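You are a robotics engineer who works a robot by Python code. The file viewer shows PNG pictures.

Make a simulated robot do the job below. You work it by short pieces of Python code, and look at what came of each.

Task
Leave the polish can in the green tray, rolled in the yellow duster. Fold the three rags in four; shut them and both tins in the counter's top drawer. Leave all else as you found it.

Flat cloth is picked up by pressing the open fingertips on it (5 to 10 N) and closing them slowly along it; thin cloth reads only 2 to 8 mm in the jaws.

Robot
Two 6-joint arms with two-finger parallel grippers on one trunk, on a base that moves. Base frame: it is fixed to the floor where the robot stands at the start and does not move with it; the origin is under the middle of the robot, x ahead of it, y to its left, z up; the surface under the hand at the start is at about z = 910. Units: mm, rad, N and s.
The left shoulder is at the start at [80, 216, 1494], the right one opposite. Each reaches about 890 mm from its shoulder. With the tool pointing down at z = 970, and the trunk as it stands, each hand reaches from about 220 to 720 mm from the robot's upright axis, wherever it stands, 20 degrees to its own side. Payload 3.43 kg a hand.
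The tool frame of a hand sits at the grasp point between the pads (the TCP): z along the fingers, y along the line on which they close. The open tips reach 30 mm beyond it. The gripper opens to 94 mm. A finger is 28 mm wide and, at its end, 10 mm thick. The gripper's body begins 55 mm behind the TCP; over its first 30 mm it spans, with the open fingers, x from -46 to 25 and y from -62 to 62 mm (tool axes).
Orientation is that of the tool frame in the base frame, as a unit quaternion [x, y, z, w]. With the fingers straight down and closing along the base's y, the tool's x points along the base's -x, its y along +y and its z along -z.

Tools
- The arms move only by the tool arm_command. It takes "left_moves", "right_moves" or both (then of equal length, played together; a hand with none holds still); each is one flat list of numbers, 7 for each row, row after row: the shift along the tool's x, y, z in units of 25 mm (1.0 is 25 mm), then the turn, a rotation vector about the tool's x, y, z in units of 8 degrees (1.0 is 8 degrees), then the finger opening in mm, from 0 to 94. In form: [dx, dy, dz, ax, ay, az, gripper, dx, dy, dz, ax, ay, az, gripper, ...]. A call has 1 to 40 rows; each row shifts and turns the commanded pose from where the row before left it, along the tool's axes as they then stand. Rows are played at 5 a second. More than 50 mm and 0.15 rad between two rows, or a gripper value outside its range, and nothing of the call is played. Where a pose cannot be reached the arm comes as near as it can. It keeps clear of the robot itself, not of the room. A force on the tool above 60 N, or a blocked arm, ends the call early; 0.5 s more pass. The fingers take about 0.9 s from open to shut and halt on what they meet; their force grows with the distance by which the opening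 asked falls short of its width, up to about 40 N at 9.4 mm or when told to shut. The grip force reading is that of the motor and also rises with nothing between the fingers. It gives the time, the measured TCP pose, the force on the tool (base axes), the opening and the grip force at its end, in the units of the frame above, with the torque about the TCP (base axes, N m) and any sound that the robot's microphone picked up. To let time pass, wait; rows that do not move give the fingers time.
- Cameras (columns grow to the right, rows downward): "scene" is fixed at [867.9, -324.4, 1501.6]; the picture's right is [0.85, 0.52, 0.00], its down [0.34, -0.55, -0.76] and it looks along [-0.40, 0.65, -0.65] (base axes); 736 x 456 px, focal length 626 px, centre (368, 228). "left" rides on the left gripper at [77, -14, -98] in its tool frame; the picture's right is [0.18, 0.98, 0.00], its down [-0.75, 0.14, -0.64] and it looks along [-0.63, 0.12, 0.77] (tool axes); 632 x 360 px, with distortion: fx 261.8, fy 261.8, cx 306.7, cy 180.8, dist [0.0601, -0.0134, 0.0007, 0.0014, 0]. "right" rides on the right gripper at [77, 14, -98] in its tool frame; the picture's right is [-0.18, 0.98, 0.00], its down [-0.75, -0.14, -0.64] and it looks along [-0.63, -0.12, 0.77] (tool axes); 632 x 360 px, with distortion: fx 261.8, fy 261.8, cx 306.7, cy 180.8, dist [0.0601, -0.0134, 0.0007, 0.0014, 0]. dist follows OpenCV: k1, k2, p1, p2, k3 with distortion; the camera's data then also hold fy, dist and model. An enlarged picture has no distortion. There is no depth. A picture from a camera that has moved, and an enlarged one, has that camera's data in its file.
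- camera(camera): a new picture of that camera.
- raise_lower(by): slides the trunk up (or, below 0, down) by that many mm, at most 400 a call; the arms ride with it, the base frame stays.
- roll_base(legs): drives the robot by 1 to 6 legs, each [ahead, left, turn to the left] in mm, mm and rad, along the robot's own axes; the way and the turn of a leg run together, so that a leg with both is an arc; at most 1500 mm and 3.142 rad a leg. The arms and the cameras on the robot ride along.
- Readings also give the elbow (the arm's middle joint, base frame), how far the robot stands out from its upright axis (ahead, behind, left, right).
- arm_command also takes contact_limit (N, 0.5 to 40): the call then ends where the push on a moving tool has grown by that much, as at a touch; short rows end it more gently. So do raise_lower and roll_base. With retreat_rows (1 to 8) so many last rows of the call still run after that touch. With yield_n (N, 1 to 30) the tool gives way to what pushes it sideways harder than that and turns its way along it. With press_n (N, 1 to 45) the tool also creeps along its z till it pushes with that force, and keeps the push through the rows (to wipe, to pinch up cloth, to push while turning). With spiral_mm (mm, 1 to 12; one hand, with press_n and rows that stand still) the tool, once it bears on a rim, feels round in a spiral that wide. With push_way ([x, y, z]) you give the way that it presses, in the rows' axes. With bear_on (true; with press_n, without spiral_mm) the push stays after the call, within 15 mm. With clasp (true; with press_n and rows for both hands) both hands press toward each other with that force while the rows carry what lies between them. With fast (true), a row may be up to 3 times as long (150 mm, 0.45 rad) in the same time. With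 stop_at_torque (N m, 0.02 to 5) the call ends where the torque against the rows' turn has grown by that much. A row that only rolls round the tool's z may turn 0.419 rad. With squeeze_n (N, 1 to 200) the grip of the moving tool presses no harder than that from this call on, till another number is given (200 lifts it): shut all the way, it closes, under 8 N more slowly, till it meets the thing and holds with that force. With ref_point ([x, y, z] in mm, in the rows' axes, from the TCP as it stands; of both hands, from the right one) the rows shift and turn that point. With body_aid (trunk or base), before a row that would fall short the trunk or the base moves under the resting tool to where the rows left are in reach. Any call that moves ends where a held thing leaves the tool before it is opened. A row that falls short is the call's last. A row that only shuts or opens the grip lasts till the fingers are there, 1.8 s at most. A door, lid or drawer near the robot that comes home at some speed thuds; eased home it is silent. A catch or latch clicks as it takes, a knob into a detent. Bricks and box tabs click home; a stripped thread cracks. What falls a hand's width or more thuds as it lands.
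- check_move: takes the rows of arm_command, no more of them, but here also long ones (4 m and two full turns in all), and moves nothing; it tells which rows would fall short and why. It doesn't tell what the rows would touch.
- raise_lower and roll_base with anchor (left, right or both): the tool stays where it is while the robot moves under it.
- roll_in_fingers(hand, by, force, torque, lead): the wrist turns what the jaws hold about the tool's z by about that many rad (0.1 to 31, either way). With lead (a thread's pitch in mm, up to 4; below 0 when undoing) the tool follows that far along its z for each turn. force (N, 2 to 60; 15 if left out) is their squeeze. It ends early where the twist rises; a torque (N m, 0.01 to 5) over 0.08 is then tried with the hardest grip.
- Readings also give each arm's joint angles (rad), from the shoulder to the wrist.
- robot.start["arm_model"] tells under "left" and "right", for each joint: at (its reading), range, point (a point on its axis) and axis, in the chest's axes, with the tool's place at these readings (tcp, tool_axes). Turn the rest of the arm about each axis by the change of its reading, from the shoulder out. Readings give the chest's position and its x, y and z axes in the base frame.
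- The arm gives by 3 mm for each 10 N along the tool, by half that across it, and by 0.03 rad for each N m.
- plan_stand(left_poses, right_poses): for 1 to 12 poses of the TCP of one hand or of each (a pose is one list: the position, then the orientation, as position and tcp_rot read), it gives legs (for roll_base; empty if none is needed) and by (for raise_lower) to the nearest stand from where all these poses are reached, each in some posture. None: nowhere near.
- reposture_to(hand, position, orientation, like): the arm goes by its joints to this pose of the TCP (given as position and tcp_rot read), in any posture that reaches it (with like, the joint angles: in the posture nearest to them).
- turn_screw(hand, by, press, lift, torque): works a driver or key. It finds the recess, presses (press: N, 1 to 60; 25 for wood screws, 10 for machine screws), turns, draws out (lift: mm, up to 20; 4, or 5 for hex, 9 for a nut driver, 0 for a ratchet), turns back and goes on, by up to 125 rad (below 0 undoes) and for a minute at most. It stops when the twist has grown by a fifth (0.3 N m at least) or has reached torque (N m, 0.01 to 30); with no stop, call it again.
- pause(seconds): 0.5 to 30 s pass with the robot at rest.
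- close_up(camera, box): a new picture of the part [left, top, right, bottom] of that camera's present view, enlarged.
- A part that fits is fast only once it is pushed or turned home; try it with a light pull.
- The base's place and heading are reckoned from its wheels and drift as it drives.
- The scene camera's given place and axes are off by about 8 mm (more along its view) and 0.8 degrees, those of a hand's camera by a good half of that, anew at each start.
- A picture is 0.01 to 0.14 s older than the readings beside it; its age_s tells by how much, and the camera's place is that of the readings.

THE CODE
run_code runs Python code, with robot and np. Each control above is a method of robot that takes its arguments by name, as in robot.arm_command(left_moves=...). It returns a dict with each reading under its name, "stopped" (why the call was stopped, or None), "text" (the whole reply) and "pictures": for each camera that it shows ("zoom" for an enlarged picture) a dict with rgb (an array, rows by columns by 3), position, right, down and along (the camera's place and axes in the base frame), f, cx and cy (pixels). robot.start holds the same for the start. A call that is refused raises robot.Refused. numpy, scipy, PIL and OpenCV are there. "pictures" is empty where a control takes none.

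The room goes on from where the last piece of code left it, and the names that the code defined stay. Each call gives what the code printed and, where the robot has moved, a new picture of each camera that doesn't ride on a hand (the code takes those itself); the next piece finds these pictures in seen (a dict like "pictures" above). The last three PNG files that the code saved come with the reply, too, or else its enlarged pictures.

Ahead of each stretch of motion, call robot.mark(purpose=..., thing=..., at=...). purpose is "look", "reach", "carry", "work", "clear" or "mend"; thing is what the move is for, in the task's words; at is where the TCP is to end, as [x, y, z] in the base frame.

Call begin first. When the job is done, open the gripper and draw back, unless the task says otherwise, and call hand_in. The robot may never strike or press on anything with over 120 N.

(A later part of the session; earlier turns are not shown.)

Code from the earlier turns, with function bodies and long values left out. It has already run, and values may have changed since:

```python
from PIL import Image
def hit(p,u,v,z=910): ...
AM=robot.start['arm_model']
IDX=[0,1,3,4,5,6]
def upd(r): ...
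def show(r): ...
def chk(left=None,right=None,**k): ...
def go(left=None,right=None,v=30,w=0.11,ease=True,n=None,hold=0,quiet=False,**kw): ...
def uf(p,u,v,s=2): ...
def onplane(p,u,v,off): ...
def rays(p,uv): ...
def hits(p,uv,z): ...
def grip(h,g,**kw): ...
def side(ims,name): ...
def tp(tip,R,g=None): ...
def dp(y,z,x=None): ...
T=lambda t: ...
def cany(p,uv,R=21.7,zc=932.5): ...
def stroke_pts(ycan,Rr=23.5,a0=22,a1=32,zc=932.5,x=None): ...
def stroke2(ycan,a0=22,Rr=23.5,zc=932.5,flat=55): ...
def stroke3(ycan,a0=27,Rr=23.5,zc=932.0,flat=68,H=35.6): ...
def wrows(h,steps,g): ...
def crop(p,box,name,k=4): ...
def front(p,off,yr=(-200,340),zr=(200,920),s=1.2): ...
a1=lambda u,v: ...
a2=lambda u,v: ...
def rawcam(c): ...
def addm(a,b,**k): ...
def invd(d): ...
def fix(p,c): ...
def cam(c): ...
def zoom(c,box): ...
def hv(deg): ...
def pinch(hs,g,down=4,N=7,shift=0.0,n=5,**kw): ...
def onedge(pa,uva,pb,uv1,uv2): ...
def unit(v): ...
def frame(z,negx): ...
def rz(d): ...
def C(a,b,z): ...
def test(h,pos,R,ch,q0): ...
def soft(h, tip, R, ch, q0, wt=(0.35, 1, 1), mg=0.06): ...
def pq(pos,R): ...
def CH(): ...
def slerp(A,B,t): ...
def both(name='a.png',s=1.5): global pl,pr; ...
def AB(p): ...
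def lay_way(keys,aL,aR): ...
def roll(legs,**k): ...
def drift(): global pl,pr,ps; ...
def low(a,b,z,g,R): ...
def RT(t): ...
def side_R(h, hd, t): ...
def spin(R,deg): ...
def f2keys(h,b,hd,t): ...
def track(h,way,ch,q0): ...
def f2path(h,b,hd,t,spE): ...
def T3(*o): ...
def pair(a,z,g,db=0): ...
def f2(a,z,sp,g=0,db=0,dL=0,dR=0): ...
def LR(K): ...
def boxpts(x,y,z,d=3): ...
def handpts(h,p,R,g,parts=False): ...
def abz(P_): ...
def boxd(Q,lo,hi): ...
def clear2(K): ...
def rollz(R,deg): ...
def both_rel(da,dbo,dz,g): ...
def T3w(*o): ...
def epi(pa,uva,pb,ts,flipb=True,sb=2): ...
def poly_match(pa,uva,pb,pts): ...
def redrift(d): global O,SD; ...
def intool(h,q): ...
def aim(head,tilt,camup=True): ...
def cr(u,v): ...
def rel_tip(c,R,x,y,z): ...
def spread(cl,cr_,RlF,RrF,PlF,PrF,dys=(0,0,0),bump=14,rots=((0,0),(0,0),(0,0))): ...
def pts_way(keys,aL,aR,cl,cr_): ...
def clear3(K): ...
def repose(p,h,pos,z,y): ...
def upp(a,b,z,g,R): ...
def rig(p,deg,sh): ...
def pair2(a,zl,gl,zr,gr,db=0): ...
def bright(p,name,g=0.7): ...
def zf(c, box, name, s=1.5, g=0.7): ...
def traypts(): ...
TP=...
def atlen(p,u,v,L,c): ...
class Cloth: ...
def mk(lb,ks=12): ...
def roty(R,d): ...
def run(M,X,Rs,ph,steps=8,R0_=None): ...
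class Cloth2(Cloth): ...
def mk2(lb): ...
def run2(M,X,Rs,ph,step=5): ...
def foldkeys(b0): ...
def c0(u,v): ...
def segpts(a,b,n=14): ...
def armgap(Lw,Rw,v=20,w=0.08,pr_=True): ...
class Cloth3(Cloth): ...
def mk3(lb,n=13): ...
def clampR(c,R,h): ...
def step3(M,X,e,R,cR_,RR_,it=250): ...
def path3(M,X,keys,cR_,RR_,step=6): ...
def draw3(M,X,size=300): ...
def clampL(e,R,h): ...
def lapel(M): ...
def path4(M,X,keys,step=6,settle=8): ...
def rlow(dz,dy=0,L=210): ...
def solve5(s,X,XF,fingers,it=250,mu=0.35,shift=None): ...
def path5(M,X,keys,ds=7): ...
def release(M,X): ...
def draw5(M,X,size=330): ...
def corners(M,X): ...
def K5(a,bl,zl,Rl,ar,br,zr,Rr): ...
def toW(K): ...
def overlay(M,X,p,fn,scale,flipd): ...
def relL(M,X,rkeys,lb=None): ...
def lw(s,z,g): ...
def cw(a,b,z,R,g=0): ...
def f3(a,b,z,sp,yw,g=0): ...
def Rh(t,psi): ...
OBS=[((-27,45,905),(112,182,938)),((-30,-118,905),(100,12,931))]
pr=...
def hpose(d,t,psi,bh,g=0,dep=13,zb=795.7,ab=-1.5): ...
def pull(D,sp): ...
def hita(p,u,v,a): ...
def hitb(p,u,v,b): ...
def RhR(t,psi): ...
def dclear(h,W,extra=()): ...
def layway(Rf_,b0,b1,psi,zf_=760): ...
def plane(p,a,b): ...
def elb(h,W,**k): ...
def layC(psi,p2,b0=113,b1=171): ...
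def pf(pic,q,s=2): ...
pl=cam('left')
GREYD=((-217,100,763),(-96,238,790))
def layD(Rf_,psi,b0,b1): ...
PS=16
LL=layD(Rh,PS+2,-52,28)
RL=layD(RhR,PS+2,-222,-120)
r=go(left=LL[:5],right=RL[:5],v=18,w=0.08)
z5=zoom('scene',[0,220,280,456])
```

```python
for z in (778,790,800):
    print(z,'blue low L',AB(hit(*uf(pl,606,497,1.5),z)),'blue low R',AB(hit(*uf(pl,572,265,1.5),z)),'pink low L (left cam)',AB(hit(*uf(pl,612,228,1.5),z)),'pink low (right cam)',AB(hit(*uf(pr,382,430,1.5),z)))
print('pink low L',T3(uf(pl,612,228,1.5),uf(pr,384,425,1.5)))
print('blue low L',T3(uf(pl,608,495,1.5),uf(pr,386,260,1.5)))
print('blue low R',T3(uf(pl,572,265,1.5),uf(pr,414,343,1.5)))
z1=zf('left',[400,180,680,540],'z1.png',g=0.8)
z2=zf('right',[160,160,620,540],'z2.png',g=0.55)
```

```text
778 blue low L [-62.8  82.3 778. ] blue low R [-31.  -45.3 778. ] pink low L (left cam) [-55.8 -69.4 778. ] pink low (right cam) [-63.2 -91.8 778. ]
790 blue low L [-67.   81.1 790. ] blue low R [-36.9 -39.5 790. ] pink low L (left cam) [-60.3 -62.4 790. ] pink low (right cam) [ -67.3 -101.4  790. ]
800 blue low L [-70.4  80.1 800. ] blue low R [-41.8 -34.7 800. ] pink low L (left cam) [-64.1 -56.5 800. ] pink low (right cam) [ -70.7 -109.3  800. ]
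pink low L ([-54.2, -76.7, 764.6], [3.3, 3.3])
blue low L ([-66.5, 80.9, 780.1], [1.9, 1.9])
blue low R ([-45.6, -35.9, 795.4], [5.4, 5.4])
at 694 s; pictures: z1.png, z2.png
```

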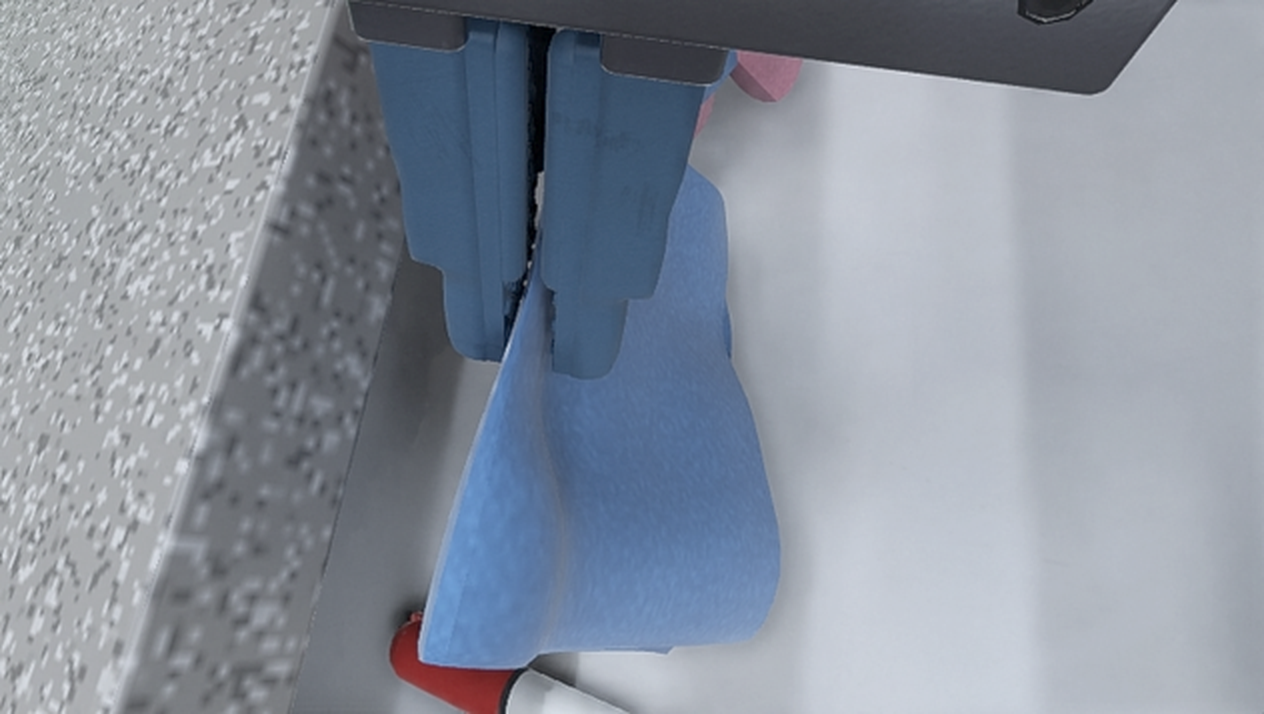

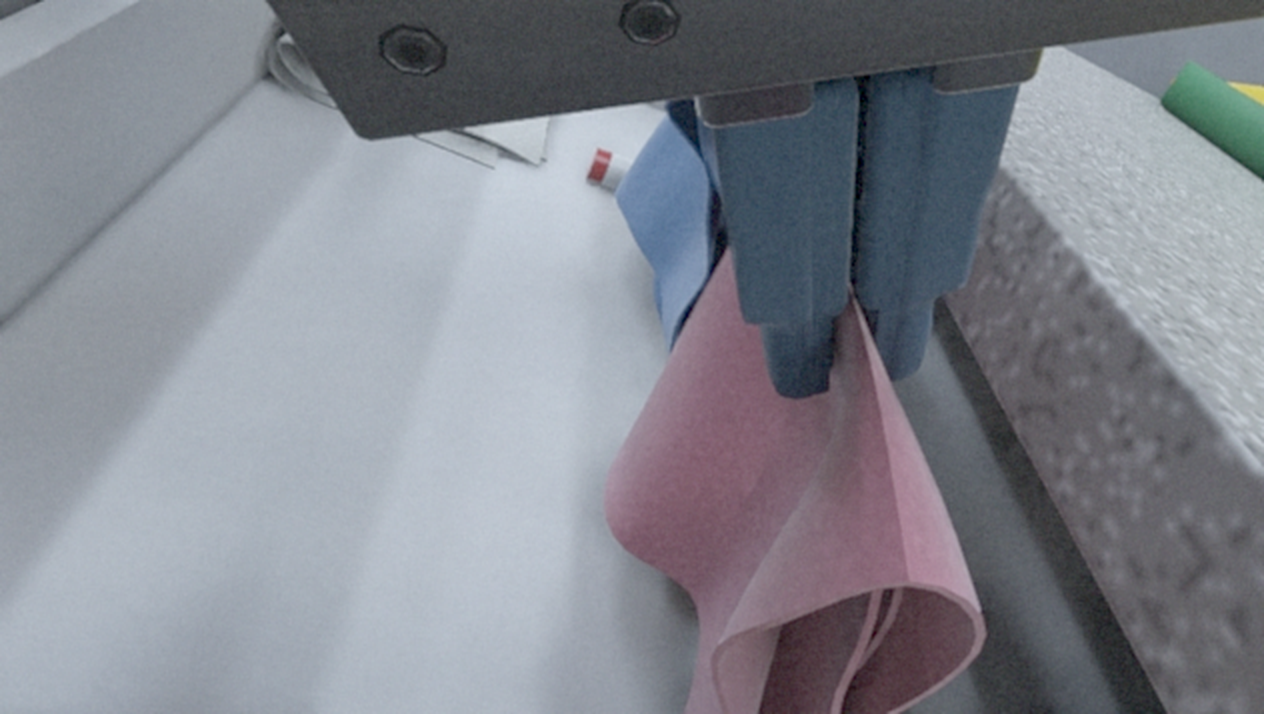

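```python
def wD(Rf_,b,psi,dz=0): return [tp(C(-36,b,872+dz),Rf_(36,psi),0),tp(C(-32,b,859+dz),Rf_(38,psi),0),tp(C(-48,b,852+dz),Rf_(38,psi),0),tp(C(-72,b,847+dz),Rf_(36,psi),0)]
Lw=wD(Rh,28,19); Rw=wD(RhR,-120,19,3)
dclear('left',Lw); dclear('right',Rw); r=chk(left=Lw,right=Rw,v=10,w=0.06)
r=go(left=Lw,right=Rw,v=10,w=0.06)
pl=cam('left'); pr=cam('right')
z1=zf('left',[340,180,680,540],'z1.png',g=0.8)
z2=zf('right',[200,160,660,540],'z2.png',g=0.55)
```

```text
left [-36.  28. 872.] {'panel': 98, 'front': 105, 'Lw': 200, 'Rw': 167, 'floor': 99, 'slab': 25, 'rail': 62} []
left [-32.  28. 859.] {'panel': 90, 'front': 98, 'Lw': 189, 'Rw': 160, 'floor': 86, 'slab': 23, 'rail': 58} []
left [-48.  28. 852.] {'panel': 73, 'front': 81, 'Lw': 185, 'Rw': 158, 'floor': 79, 'slab': 40, 'rail': 74} []
left [-72.  28. 847.] {'panel': 55, 'front': 62, 'Lw': 185, 'Rw': 157, 'floor': 74, 'slab': 65, 'rail': 98} []
right [ -36. -120.  875.] {'panel': 100, 'front': 107, 'Lw': 347, 'Rw': 65, 'floor': 102, 'slab': 25, 'rail': 63} []
right [ -32. -120.  862.] {'panel': 92, 'front': 100, 'Lw': 346, 'Rw': 50, 'floor': 89, 'slab': 22, 'rail': 58} []
right [ -48. -120.  855.] {'panel': 75, 'front': 83, 'Lw': 345, 'Rw': 44, 'floor': 82, 'slab': 39, 'rail': 74} []
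right [ -72. -120.  850.] {'panel': 56, 'front': 63, 'Lw': 345, 'Rw': 42, 'floor': 77, 'slab': 64, 'rail': 98} []
9 rows: every row is in reach
left miss [-0.1  0.5 -0. ] ang 0.3
right miss [-0.3  0.3 -0.1] ang 0.2
t 696.5 stopped: None chest [-124.4, -233.6, 1504.7]
  left [283.6, 16.3, 869.9] z [0.54, 0.36, -0.76] y [0.81, 0.05, 0.59] F [1.6, 1.8, 0.1] open 6.8 gf 6.4
  right [293.4, -131.6, 872.8] z [0.53, 0.36, -0.76] y [-0.81, -0.06, -0.59] F [0.7, -3.5, -0.4] open 6.1 gf 40.3
   left joints allow a turn about the tool's z of [2.094, -3.84]
   right joints allow a turn about the tool's z of [2.618, -2.094]
   stops so far 2
at 697 s; pictures: scene, z1.png, z2.png
```

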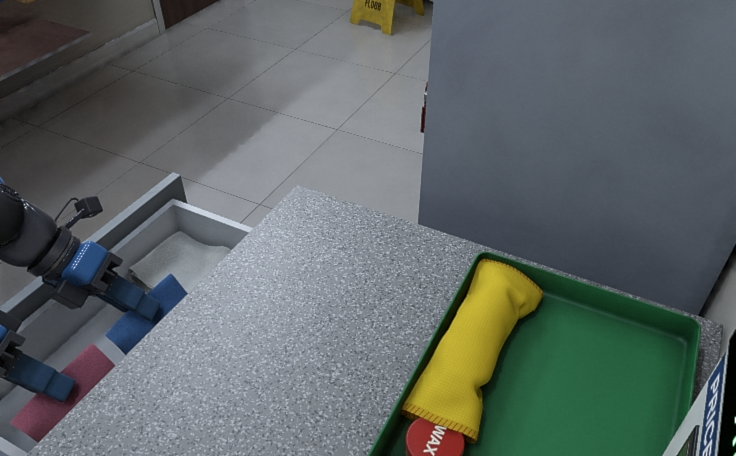

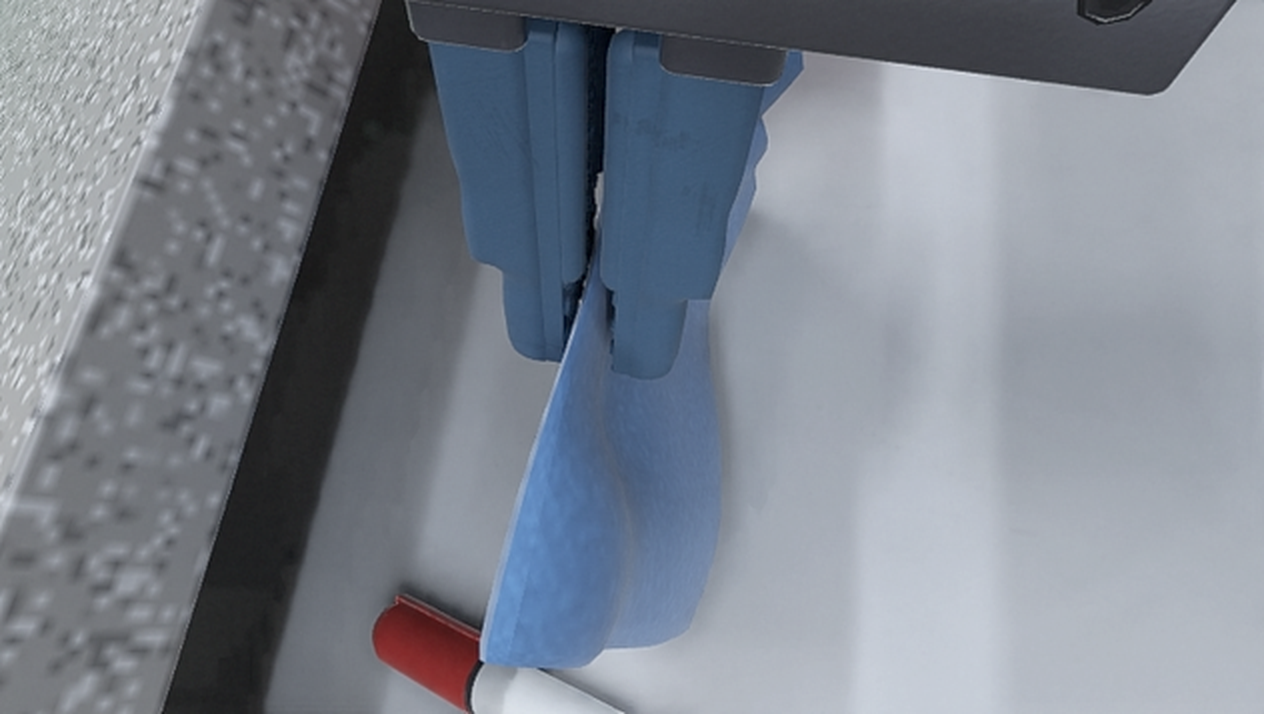

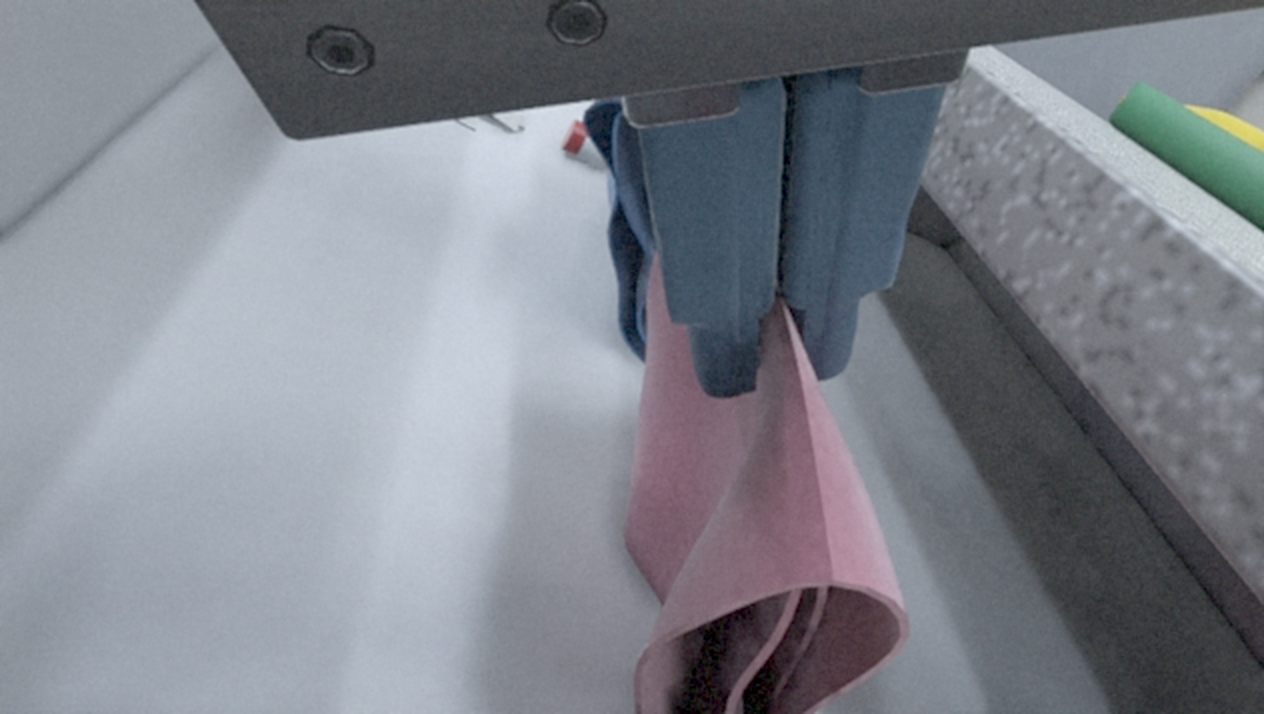

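```python
for uv in ((690,630),(722,500),(712,320),(765,140)): print('blue',AB(hit(*uf(z1,*uv),765)))
for uv in ((626,540),(662,600)): print('pink',AB(hit(*uf(z2,*uv),765)))
for uv in ((610,230),(622,325),(642,358)): print('blue by right cam',AB(hit(*uf(z2,*uv),765)))
z2=zf('right',[380,190,480,360],'z2.png',g=0.55)
```

```text
blue [-48.9  90.1 765. ]
blue [-53.9  58.8 765. ]
blue [-44.2  11.5 765. ]
blue [-54.9 -44.2 765. ]
pink [ -57.8 -106.1  765. ]
pink [ -48.6 -121.2  765. ]
blue by right cam [-55.8  48.2 765. ]
blue by right cam [-53.7 -15.7 765. ]
blue by right cam [-46.7 -30.5 765. ]
at 697 s; pictures: z2.png
```

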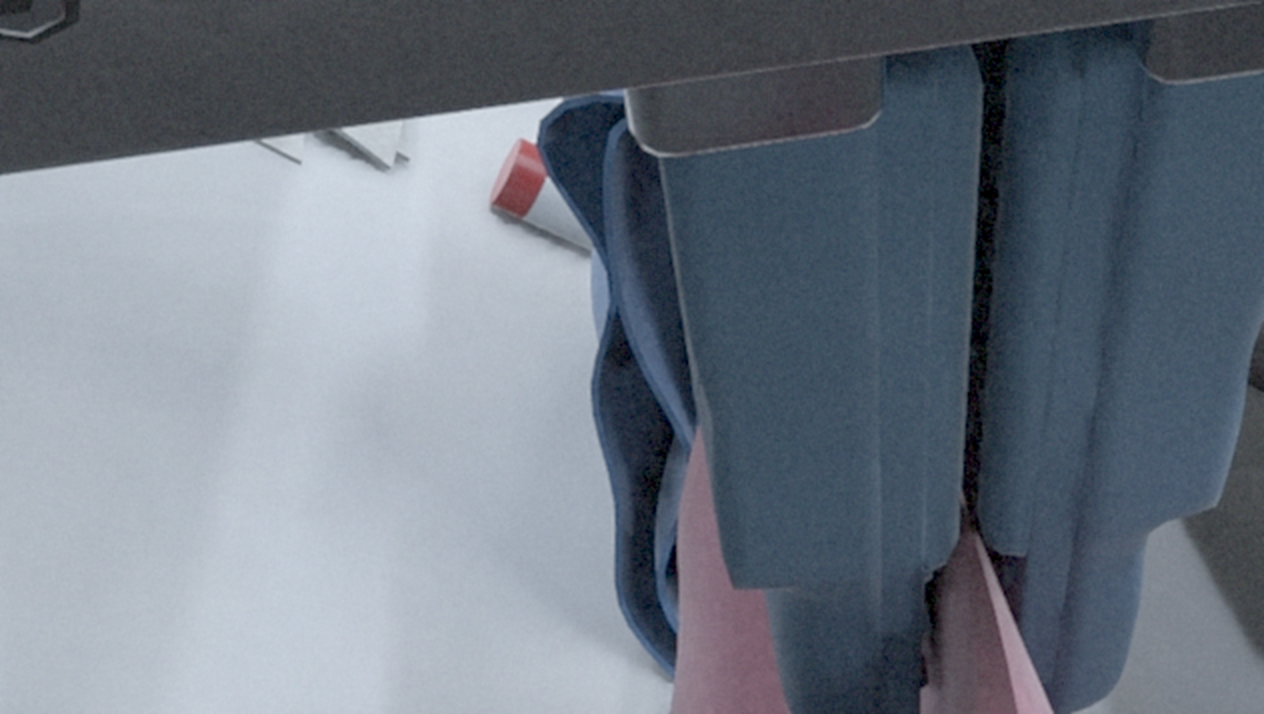

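```python
def wE(Rf_,b,psi,dz=0): return [tp(C(-98,b,837+dz),Rf_(32,psi),0),tp(C(-122,b,815+dz),Rf_(23,psi),0),tp(C(-140,b,796),Rf_(11,psi),0),tp(C(-156,b,787),Rf_(1,psi),0)]
Lw=wE(Rh,28,18); Rw=wE(RhR,-120,18,2)
dclear('left',Lw,[GREYD]); dclear('right',Rw); r=chk(left=Lw,right=Rw,v=11,w=0.07); armgap(Lw,Rw)
r=go(left=Lw,right=Rw,v=11,w=0.07)
both('a.png')
z5=zoom('scene',[0,220,280,456]); Image.fromarray(z5['rgb']).resize((z5['rgb'].shape[1]*2,z5['rgb'].shape[0]*2),Image.LANCZOS).save('z3.png')
```

```text
left [-98.  28. 837.] {'panel': 35, 'front': 41, 'Lw': 181, 'Rw': 156, 'floor': 65, 'slab': 87, 'rail': 124} [74]
left [-122.   28.  815.] {'panel': 17, 'front': 25, 'Lw': 177, 'Rw': 152, 'floor': 44, 'slab': 93, 'rail': 136} [64]
left [-140.   28.  796.] {'panel': 13, 'front': 21, 'Lw': 175, 'Rw': 149, 'floor': 27, 'slab': 93, 'rail': 130} [59]
left [-156.   28.  787.] {'panel': 11, 'front': 24, 'Lw': 175, 'Rw': 148, 'floor': 19, 'slab': 95, 'rail': 132} [59]
right [ -98. -120.  839.] {'panel': 36, 'front': 43, 'Lw': 345, 'Rw': 40, 'floor': 67, 'slab': 87, 'rail': 124} []
right [-122. -120.  817.] {'panel': 18, 'front': 26, 'Lw': 345, 'Rw': 33, 'floor': 46, 'slab': 93, 'rail': 136} []
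right [-140. -120.  796.] {'panel': 13, 'front': 21, 'Lw': 345, 'Rw': 30, 'floor': 27, 'slab': 93, 'rail': 130} []
right [-156. -120.  787.] {'panel': 11, 'front': 24, 'Lw': 345, 'Rw': 33, 'floor': 19, 'slab': 95, 'rail': 132} []
12 rows: every row is in reach
gap [140, 140, 140, 140, 140, 141, 141, 141, 141, 141, 141]
left miss [-0.5  0.1  0.2] ang 0.4
right miss [0.1 0.2 0.8] ang 0.4
t 699.5 stopped: None chest [-124.3, -233.7, 1504.7]
  left [215.5, 11.7, 815.7] z [-0.01, 0.31, -0.95] y [1.0, 0.07, 0.01] F [2.0, 1.6, 0.9] open 6.8 gf 6.8
  right [226.1, -135.8, 816.3] z [-0.01, 0.31, -0.95] y [-1.0, -0.06, -0.01] F [1.7, -1.8, -1.2] open 6.1 gf 40.0
   left joints allow a turn about the tool's z of [1.571, -4.189]
   right joints allow a turn about the tool's z of [2.618, -1.92]
   stops so far 2
at 699 s; pictures: scene, a.png, z3.png
```

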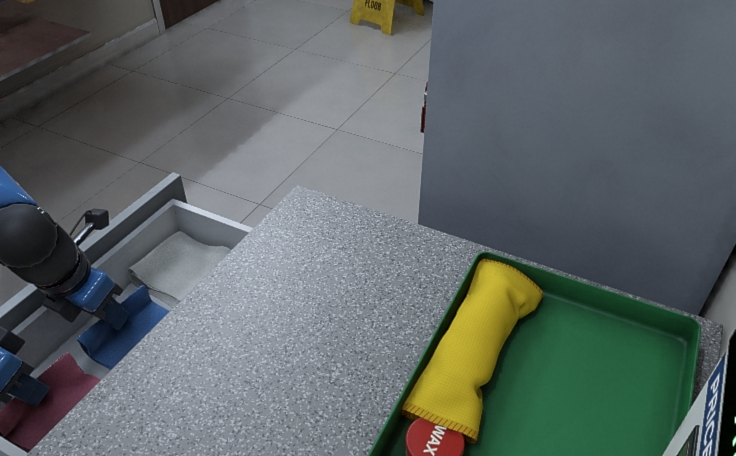

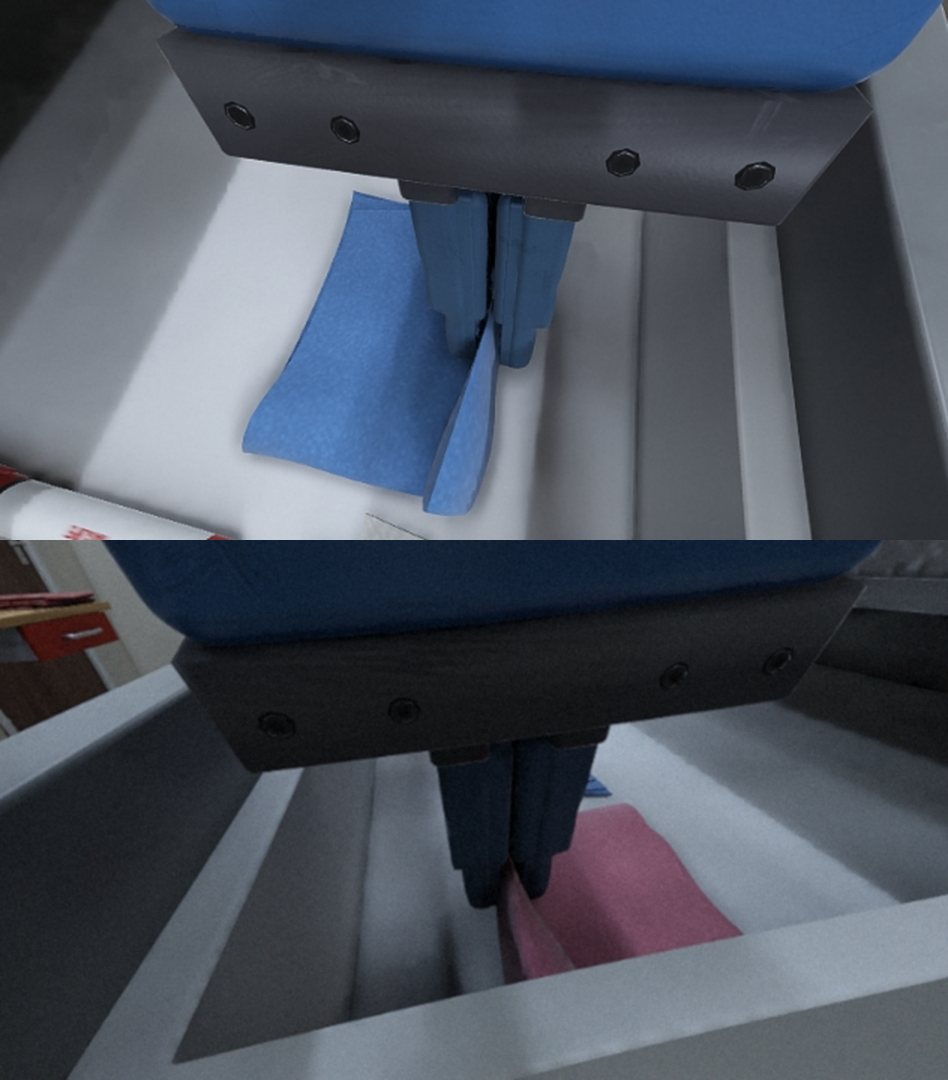

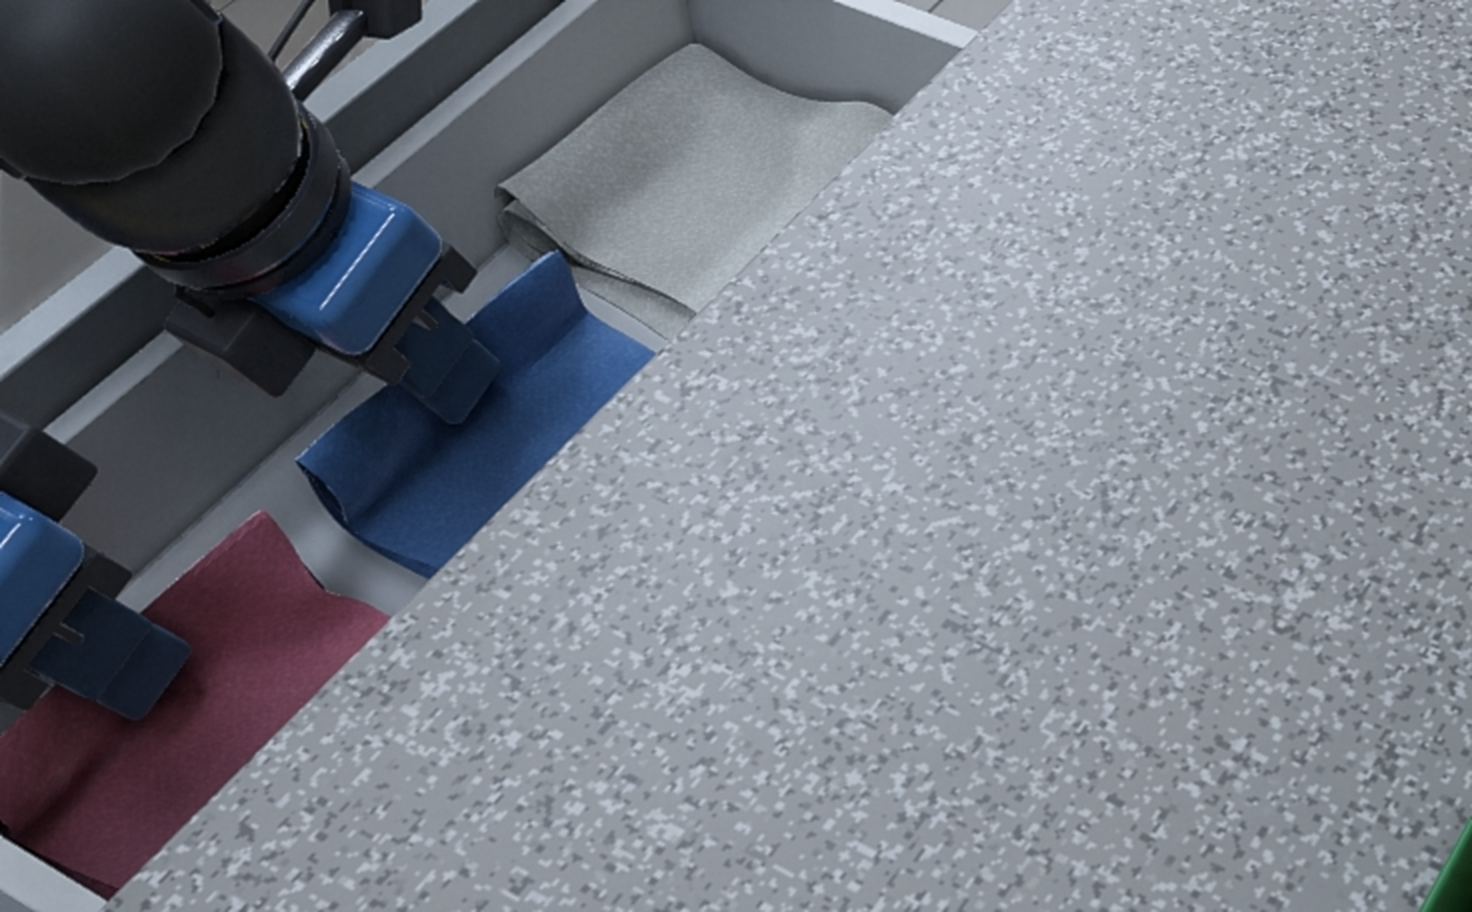

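```python
def wF(Rf_,b,psi): return [tp(C(-159,b,788),Rf_(0,psi),22),tp(C(-172,b,803),Rf_(-4,psi),24),tp(C(-181,b,828),Rf_(-5,psi),26),tp(C(-172,b,875),Rf_(2,psi),34),tp(C(-150,b,925),Rf_(10,psi),46)]
Lw=wF(Rh,28,18); Rw=wF(RhR,-120,18)
Lw[-1]=tp(C(-150,24,925),Rh(10,18),50); Rw[-2]=tp(C(-172,-122,875),RhR(2,18),34); Rw[-1]=tp(C(-150,-135,925),RhR(10,18),46)
dclear('left',Lw,[GREYD]); dclear('right',Rw); r=chk(left=Lw,right=Rw,v=14,w=0.07)
robot.mark(purpose='clear',thing='folded blue and pink rags',at=[float(x) for x in Lw[-1][0]])
r=go(left=Lw[:1],right=Rw[:1],n=2,ease=False,hold=1,quiet=True)
r=go(left=Lw[1:],right=Rw[1:],v=16,w=0.08)
both('a.png')
z5=zoom('scene',[0,220,280,456]); Image.fromarray(z5['rgb']).resize((z5['rgb'].shape[1]*2,z5['rgb'].shape[0]*2),Image.LANCZOS).save('z3.png')
```

```text
left [-159.   28.  788.] {'panel': 9, 'front': 26, 'Lw': 176, 'Rw': 149, 'floor': 21, 'slab': 97, 'rail': 134} [59]
left [-172.   28.  803.] {'panel': 14, 'front': 15, 'Lw': 184, 'Rw': 153, 'floor': 34, 'slab': 102, 'rail': 142} [61]
left [-181.   28.  828.] {'panel': 20, 'front': 12, 'Lw': 197, 'Rw': 161, 'floor': 59, 'slab': 111, 'rail': 152} [71]
left [-172.   28.  875.] {'panel': 31, 'front': 39, 'Lw': 201, 'Rw': 184, 'floor': 107, 'slab': 120, 'rail': 170} [106]
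left [-150.   24.  925.] {'panel': 67, 'front': 86, 'Lw': 219, 'Rw': 212, 'floor': 152, 'slab': 116, 'rail': 162} [147]
right [-159. -120.  788.] {'panel': 9, 'front': 26, 'Lw': 345, 'Rw': 34, 'floor': 21, 'slab': 97, 'rail': 134} []
right [-172. -120.  803.] {'panel': 14, 'front': 15, 'Lw': 345, 'Rw': 43, 'floor': 34, 'slab': 102, 'rail': 142} []
right [-181. -120.  828.] {'panel': 20, 'front': 12, 'Lw': 345, 'Rw': 51, 'floor': 59, 'slab': 111, 'rail': 152} []
right [-172. -122.  875.] {'panel': 31, 'front': 39, 'Lw': 349, 'Rw': 66, 'floor': 107, 'slab': 120, 'rail': 170} []
right [-150. -135.  925.] {'panel': 69, 'front': 87, 'Lw': 370, 'Rw': 91, 'floor': 152, 'slab': 118, 'rail': 164} []
13 rows: every row is in reach
left miss [-0.9  0.1  0.7] ang 0.3
right miss [ 0.1 -0.8  0.3] ang 0.5
t 703.3 stopped: None chest [-124.2, -233.6, 1504.7]
  left [216.9, 7.9, 953.8] z [0.14, 0.32, -0.94] y [0.98, 0.07, 0.17] F [0.7, 2.0, -1.0] open 50.8 gf 0.1
  right [228.7, -151.7, 953.4] z [0.14, 0.32, -0.94] y [-0.98, -0.07, -0.17] F [0.5, -1.8, -1.3] open 46.2 gf 0.1
   left joints allow a turn about the tool's z of [1.571, -4.189]
   right joints allow a turn about the tool's z of [3.84, -2.094]
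   stops so far 2
at 703 s; pictures: scene, a.png, z3.png
```

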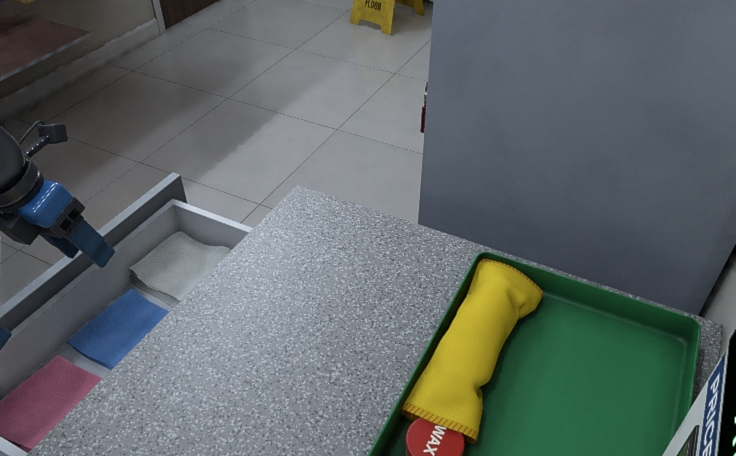

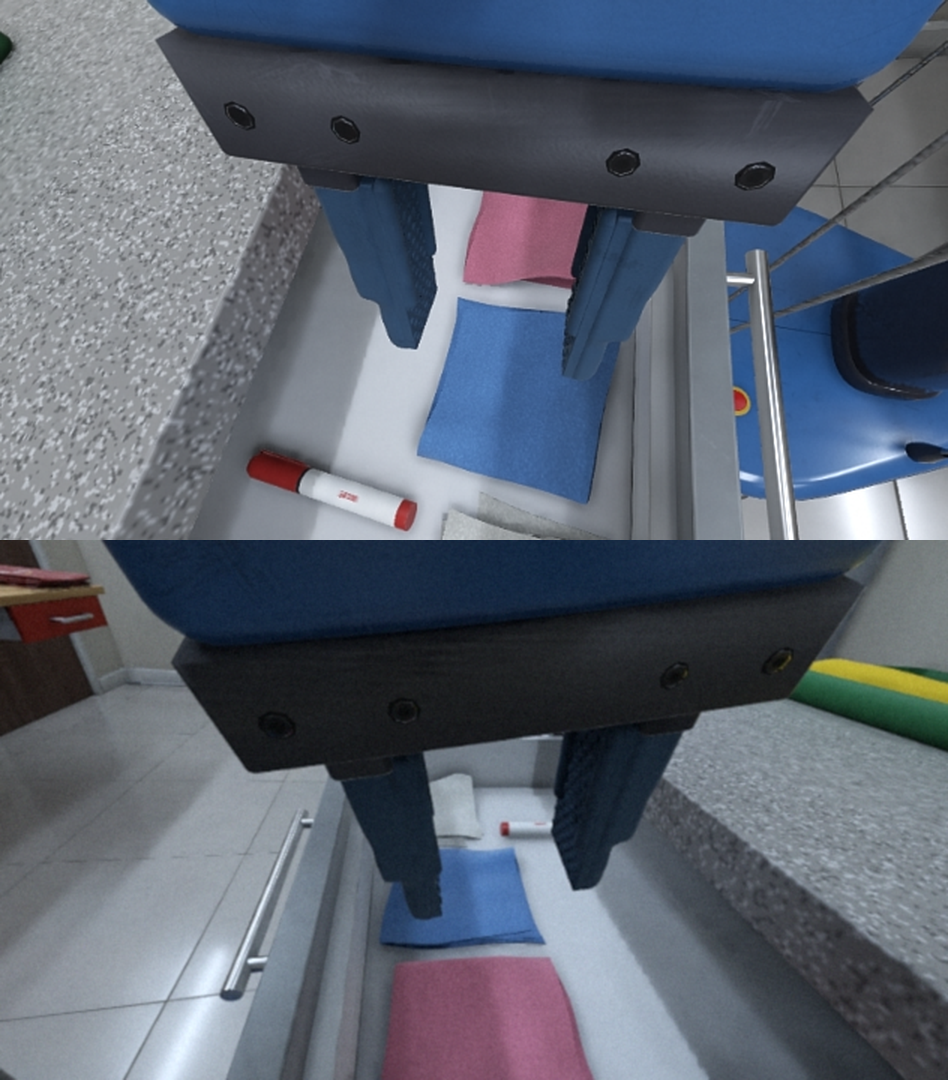

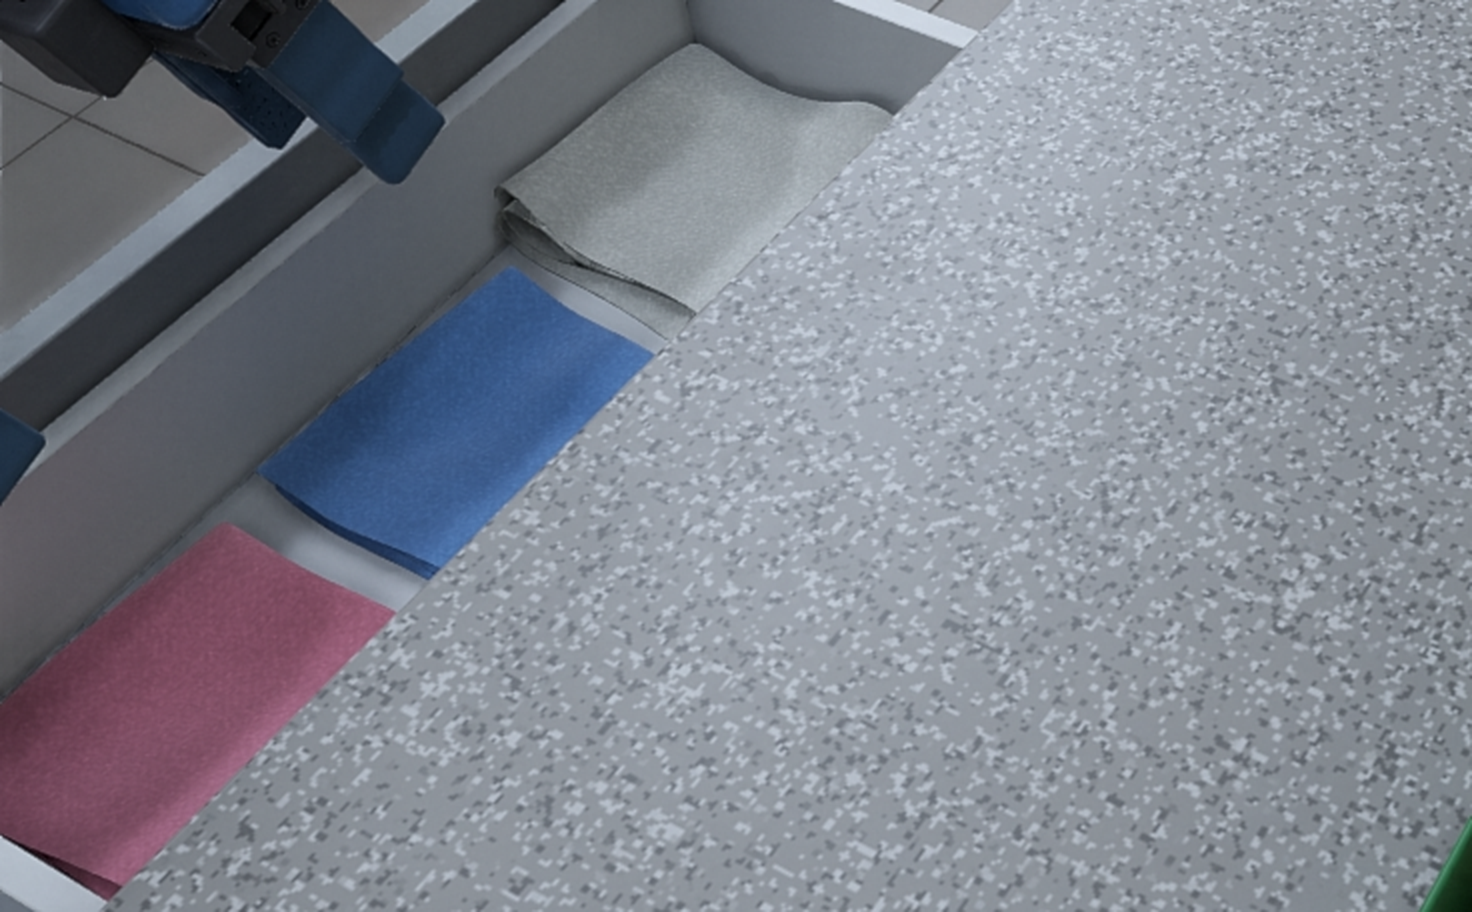

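```python
for n_,uv in (('blue far R',(458,297)),('blue far L',(418,455)),('blue nose L',(587,502)),('pink far L',(464,280))):
    print(n_,AB(hit(*uf(pl,*uv,1.5),770)))
for n_,uv in (('pink far L',(550,418)),('pink nose L',(397,425)),('pink far',(590,538))):
    print(n_,AB(hit(*uf(pr,*uv,1.5),770)))
z2=zf('right',[400,220,560,330],'z2.png',g=0.7)
z5=zoom('scene',[370,370,520,456]); Image.fromarray(z5['rgb']).resize((z5['rgb'].shape[1]*2,z5['rgb'].shape[0]*2),Image.LANCZOS).save('z3.png')
print(TP); print(OBS)
print([ (m,AM['left']['range'][m]) for m in IDX])
```

```text
blue far R [-74.9 -35.6 770. ]
blue far L [-71.8  85.6 770. ]
blue nose L [-190.5   89.2  770. ]
pink far L [-76.9 -51.3 770. ]
pink far L [-77.1 -60.  770. ]
pink nose L [-193.1  -53.5  770. ]
pink far [ -79.9 -143.2  770. ]
[[ 700.   -160.44  949.  ]
 [ 703.   -160.18  949.  ]
 [ 706.   -159.91  949.  ]
 [ 709.   -159.65  949.  ]
 [ 712.   -159.38  949.  ]
 [ 715.   -159.12  949.  ]
 [ 718.   -158.86  949.  ]
 [ 721.   -158.59  949.  ]
 [ 724.   -158.33  949.  ]
 [ 727.   -158.06  949.  ]
 [ 730.   -157.8   949.  ]
 [ 733.   -157.54  949.  ]
 [ 736.   -157.27  949.  ]
 [ 739.   -157.01  949.  ]
 [ 742.   -156.74  949.  ]
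 [ 745.   -156.48  949.  ]
 [ 748.   -156.22  949.  ]
 [ 751.   -155.95  949.  ]
 [ 754.   -155.69  949.  ]
 [ 757.   -155.42  949.  ]
 [ 760.   -155.16  949.  ]
 [ 763.   -154.9   949.  ]
 [ 766.   -154.63  949.  ]
 [ 769.   -154.37  949.  ]
 [ 772.   -154.1   949.  ]
 [ 775.   -153.84  949.  ]
 [ 778.   -153.58  949.  ]
 [ 781.   -153.31  949.  ]
 [ 784.   -153.05  949.  ]
 [ 787.   -152.78  949.  ]
 [ 790.   -152.52  949.  ]
 [ 793.   -152.26  949.  ]
 [ 796.   -151.99  949.  ]
 [ 799.   -151.73  949.  ]
 [ 802.   -151.46  949.  ]
 [ 805.   -151.2   949.  ]
 [ 808.   -150.94  949.  ]
 [ 811.   -150.67  949.  ]
 [ 814.   -150.41  949.  ]
 [ 817.   -150.14  949.  ]
 [ 820.   -149.88  949.  ]
 [ 823.   -149.62  949.  ]
 [ 826.   -149.35  949.  ]
 [ 829.   -149.09  949.  ]
 [ 832.   -148.82  949.  ]
 [ 835.   -148.56  949.  ]
 [ 838.   -148.3   949.  ]
 [ 841.   -148.03  949.  ]
 [ 844.   -147.77  949.  ]
 [ 847.   -147.5   949.  ]
 [ 850.   -147.24  949.  ]
 [ 853.   -146.98  949.  ]
 [ 856.   -146.71  949.  ]
 [ 859.   -146.45  949.  ]
 [ 862.   -146.18  949.  ]
 [ 865.   -145.92  949.  ]
 [ 868.   -145.66  949.  ]
 [ 871.   -145.39  949.  ]
 [ 874.   -145.13  949.  ]
 [ 877.   -144.86  949.  ]
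 [ 880.   -144.6   949.  ]
 [ 883.   -144.34  949.  ]
 [ 886.   -144.07  949.  ]
 [ 889.   -143.81  949.  ]
 [ 892.   -143.54  949.  ]
 [ 895.   -143.28  949.  ]
 [ 898.   -143.02  949.  ]
 [ 901.   -142.75  949.  ]
 [ 904.   -142.49  949.  ]
 [ 907.   -142.22  949.  ]
 [ 910.   -141.96  949.  ]
 [ 913.   -141.7   949.  ]
 [ 916.   -141.43  949.  ]
 [ 919.   -141.17  949.  ]
 [ 922.   -140.9   949.  ]
 [ 925.   -140.64  949.  ]
 [ 928.   -140.38  949.  ]
 [ 931.   -140.11  949.  ]
 [ 934.   -139.85  949.  ]
 [ 937.   -139.58  949.  ]
 [ 940.   -139.32  949.  ]
 [ 943.   -139.06  949.  ]
 [ 946.   -138.79  949.  ]
 [ 949.   -138.53  949.  ]
 [ 952.   -138.26  949.  ]
 [ 955.   -138.    949.  ]
 [ 958.   -137.74  949.  ]
 [ 700.   -156.    949.  ]
 [ 700.   -151.    949.  ]
 [ 700.   -146.    949.  ]
 [ 700.   -141.    949.  ]
 [ 700.   -136.    949.  ]
 [ 700.   -131.    949.  ]
 [ 700.   -126.    949.  ]
 [ 700.   -121.    949.  ]
 [ 700.   -116.    949.  ]
 [ 700.   -111.    949.  ]
 [ 700.   -106.    949.  ]
 [ 700.   -101.    949.  ]
 [ 700.    -96.    949.  ]
 [ 700.    -91.    949.  ]
 [ 700.    -86.    949.  ]
 [ 700.    -81.    949.  ]
 [ 700.    -76.    949.  ]
 [ 700.    -71.    949.  ]
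 [ 700.    -66.    949.  ]
 [ 700.    -61.    949.  ]
 [ 700.    -56.    949.  ]
 [ 700.    -51.    949.  ]
 [ 700.    -46.    949.  ]
 [ 700.    -41.    949.  ]
 [ 700.    -36.    949.  ]
 [ 700.    -31.    949.  ]
 [ 700.    -26.    949.  ]
 [ 700.    -21.    949.  ]
 [ 700.    -16.    949.  ]
 [ 700.    -11.    949.  ]
 [ 700.     -6.    949.  ]
 [ 700.     -1.    949.  ]
 [ 700.      4.    949.  ]
 [ 700.      9.    949.  ]
 [ 700.     14.    949.  ]
 [ 700.     19.    949.  ]
 [ 700.     24.    949.  ]
 [ 700.     29.    949.  ]
 [ 700.     34.    949.  ]
 [ 700.     39.    949.  ]
 [ 700.     44.    949.  ]
 [ 700.     49.    949.  ]
 [ 700.     54.    949.  ]
 [ 700.     59.    949.  ]
 [ 700.     64.    949.  ]
 [ 700.     69.    949.  ]
 [ 700.     74.    949.  ]
 [ 700.     79.    949.  ]
 [ 700.     84.    949.  ]
 [ 700.     89.    949.  ]
 [ 700.     94.    949.  ]
 [ 700.     99.    949.  ]
 [ 700.    104.    949.  ]
 [ 700.    109.    949.  ]
 [ 700.    114.    949.  ]
 [ 700.    119.    949.  ]
 [ 700.    124.    949.  ]
 [ 700.    129.    949.  ]
 [ 700.    134.    949.  ]
 [ 700.    139.    949.  ]
 [ 700.    144.    949.  ]
 [ 700.    149.    949.  ]
 [ 700.    154.    949.  ]
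 [ 700.    159.    949.  ]
 [ 700.    164.    949.  ]
 [ 700.    169.    949.  ]
 [ 700.    174.    949.  ]
 [ 700.    179.    949.  ]
 [ 700.    184.    949.  ]
 [ 700.    189.    949.  ]
 [ 700.    194.    949.  ]
 [ 700.    199.    949.  ]
 [ 700.    204.    949.  ]
 [ 700.    209.    949.  ]
 [ 700.    214.    949.  ]
 [ 700.    219.    949.  ]
 [ 700.    224.    949.  ]
 [ 700.    229.    949.  ]
 [ 700.    234.    949.  ]
 [ 700.    239.    949.  ]
 [ 700.    244.    949.  ]
 [ 700.    249.    949.  ]
 [ 700.    254.    949.  ]
 [ 700.    259.    949.  ]
 [ 700.    264.    949.  ]
 [ 700.    269.    949.  ]
 [ 700.    274.    949.  ]
 [ 700.    279.    949.  ]
 [ 772.      8.    938.  ]
 [ 781.    -85.    938.  ]
 [ 770.96   15.55  938.  ]
 [ 779.96  -77.45  938.  ]
 [ 767.93   22.54  938.  ]
 [ 776.93  -70.46  938.  ]
 [ 763.12   28.46  938.  ]
 [ 772.12  -64.54  938.  ]
 [ 756.9    32.85  938.  ]
 [ 765.9   -60.15  938.  ]
 [ 749.72   35.41  938.  ]
 [ 758.72  -57.59  938.  ]
 [ 742.11   35.94  938.  ]
 [ 751.11  -57.06  938.  ]
 [ 734.65   34.39  938.  ]
 [ 743.65  -58.61  938.  ]
 [ 727.88   30.89  938.  ]
 [ 736.88  -62.11  938.  ]
 [ 722.3    25.7   938.  ]
 [ 731.3   -67.3   938.  ]
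 [ 718.33   19.19  938.  ]
 [ 727.33  -73.81  938.  ]
 [ 716.27   11.85  938.  ]
 [ 725.27  -81.15  938.  ]
 [ 716.25    4.23  938.  ]
 [ 725.25  -88.77  938.  ]
 [ 718.3    -3.11  938.  ]
 [ 727.3   -96.11  938.  ]
 [ 722.25   -9.63  938.  ]
 [ 731.25 -102.63  938.  ]
 [ 727.81  -14.84  938.  ]
 [ 736.81 -107.84  938.  ]
 [ 734.56  -18.36  938.  ]
 [ 743.56 -111.36  938.  ]
 [ 742.02  -19.93  938.  ]
 [ 751.02 -112.93  938.  ]
 [ 749.63  -19.43  938.  ]
 [ 758.63 -112.43  938.  ]
 [ 756.82  -16.89  938.  ]
 [ 765.82 -109.89  938.  ]
 [ 763.05  -12.52  938.  ]
 [ 772.05 -105.52  938.  ]
 [ 767.88   -6.62  938.  ]
 [ 776.88  -99.62  938.  ]
 [ 770.94    0.36  938.  ]
 [ 779.94  -92.64  938.  ]
 [ 772.      7.91  938.  ]
 [ 781.    -85.09  938.  ]]
[((-27, 45, 905), (112, 182, 938)), ((-30, -118, 905), (100, 12, 931))]
[(0, [-1.8675, 1.8675]), (1, [-1.15192, 2.16421]), (3, [0.03491, 2.56563]), (4, [-2.86234, 2.86234]), (5, [-2.00713, 2.00713]), (6, [-3.00197, 3.00197])]
at 703 s; pictures: z2.png, z3.png
```

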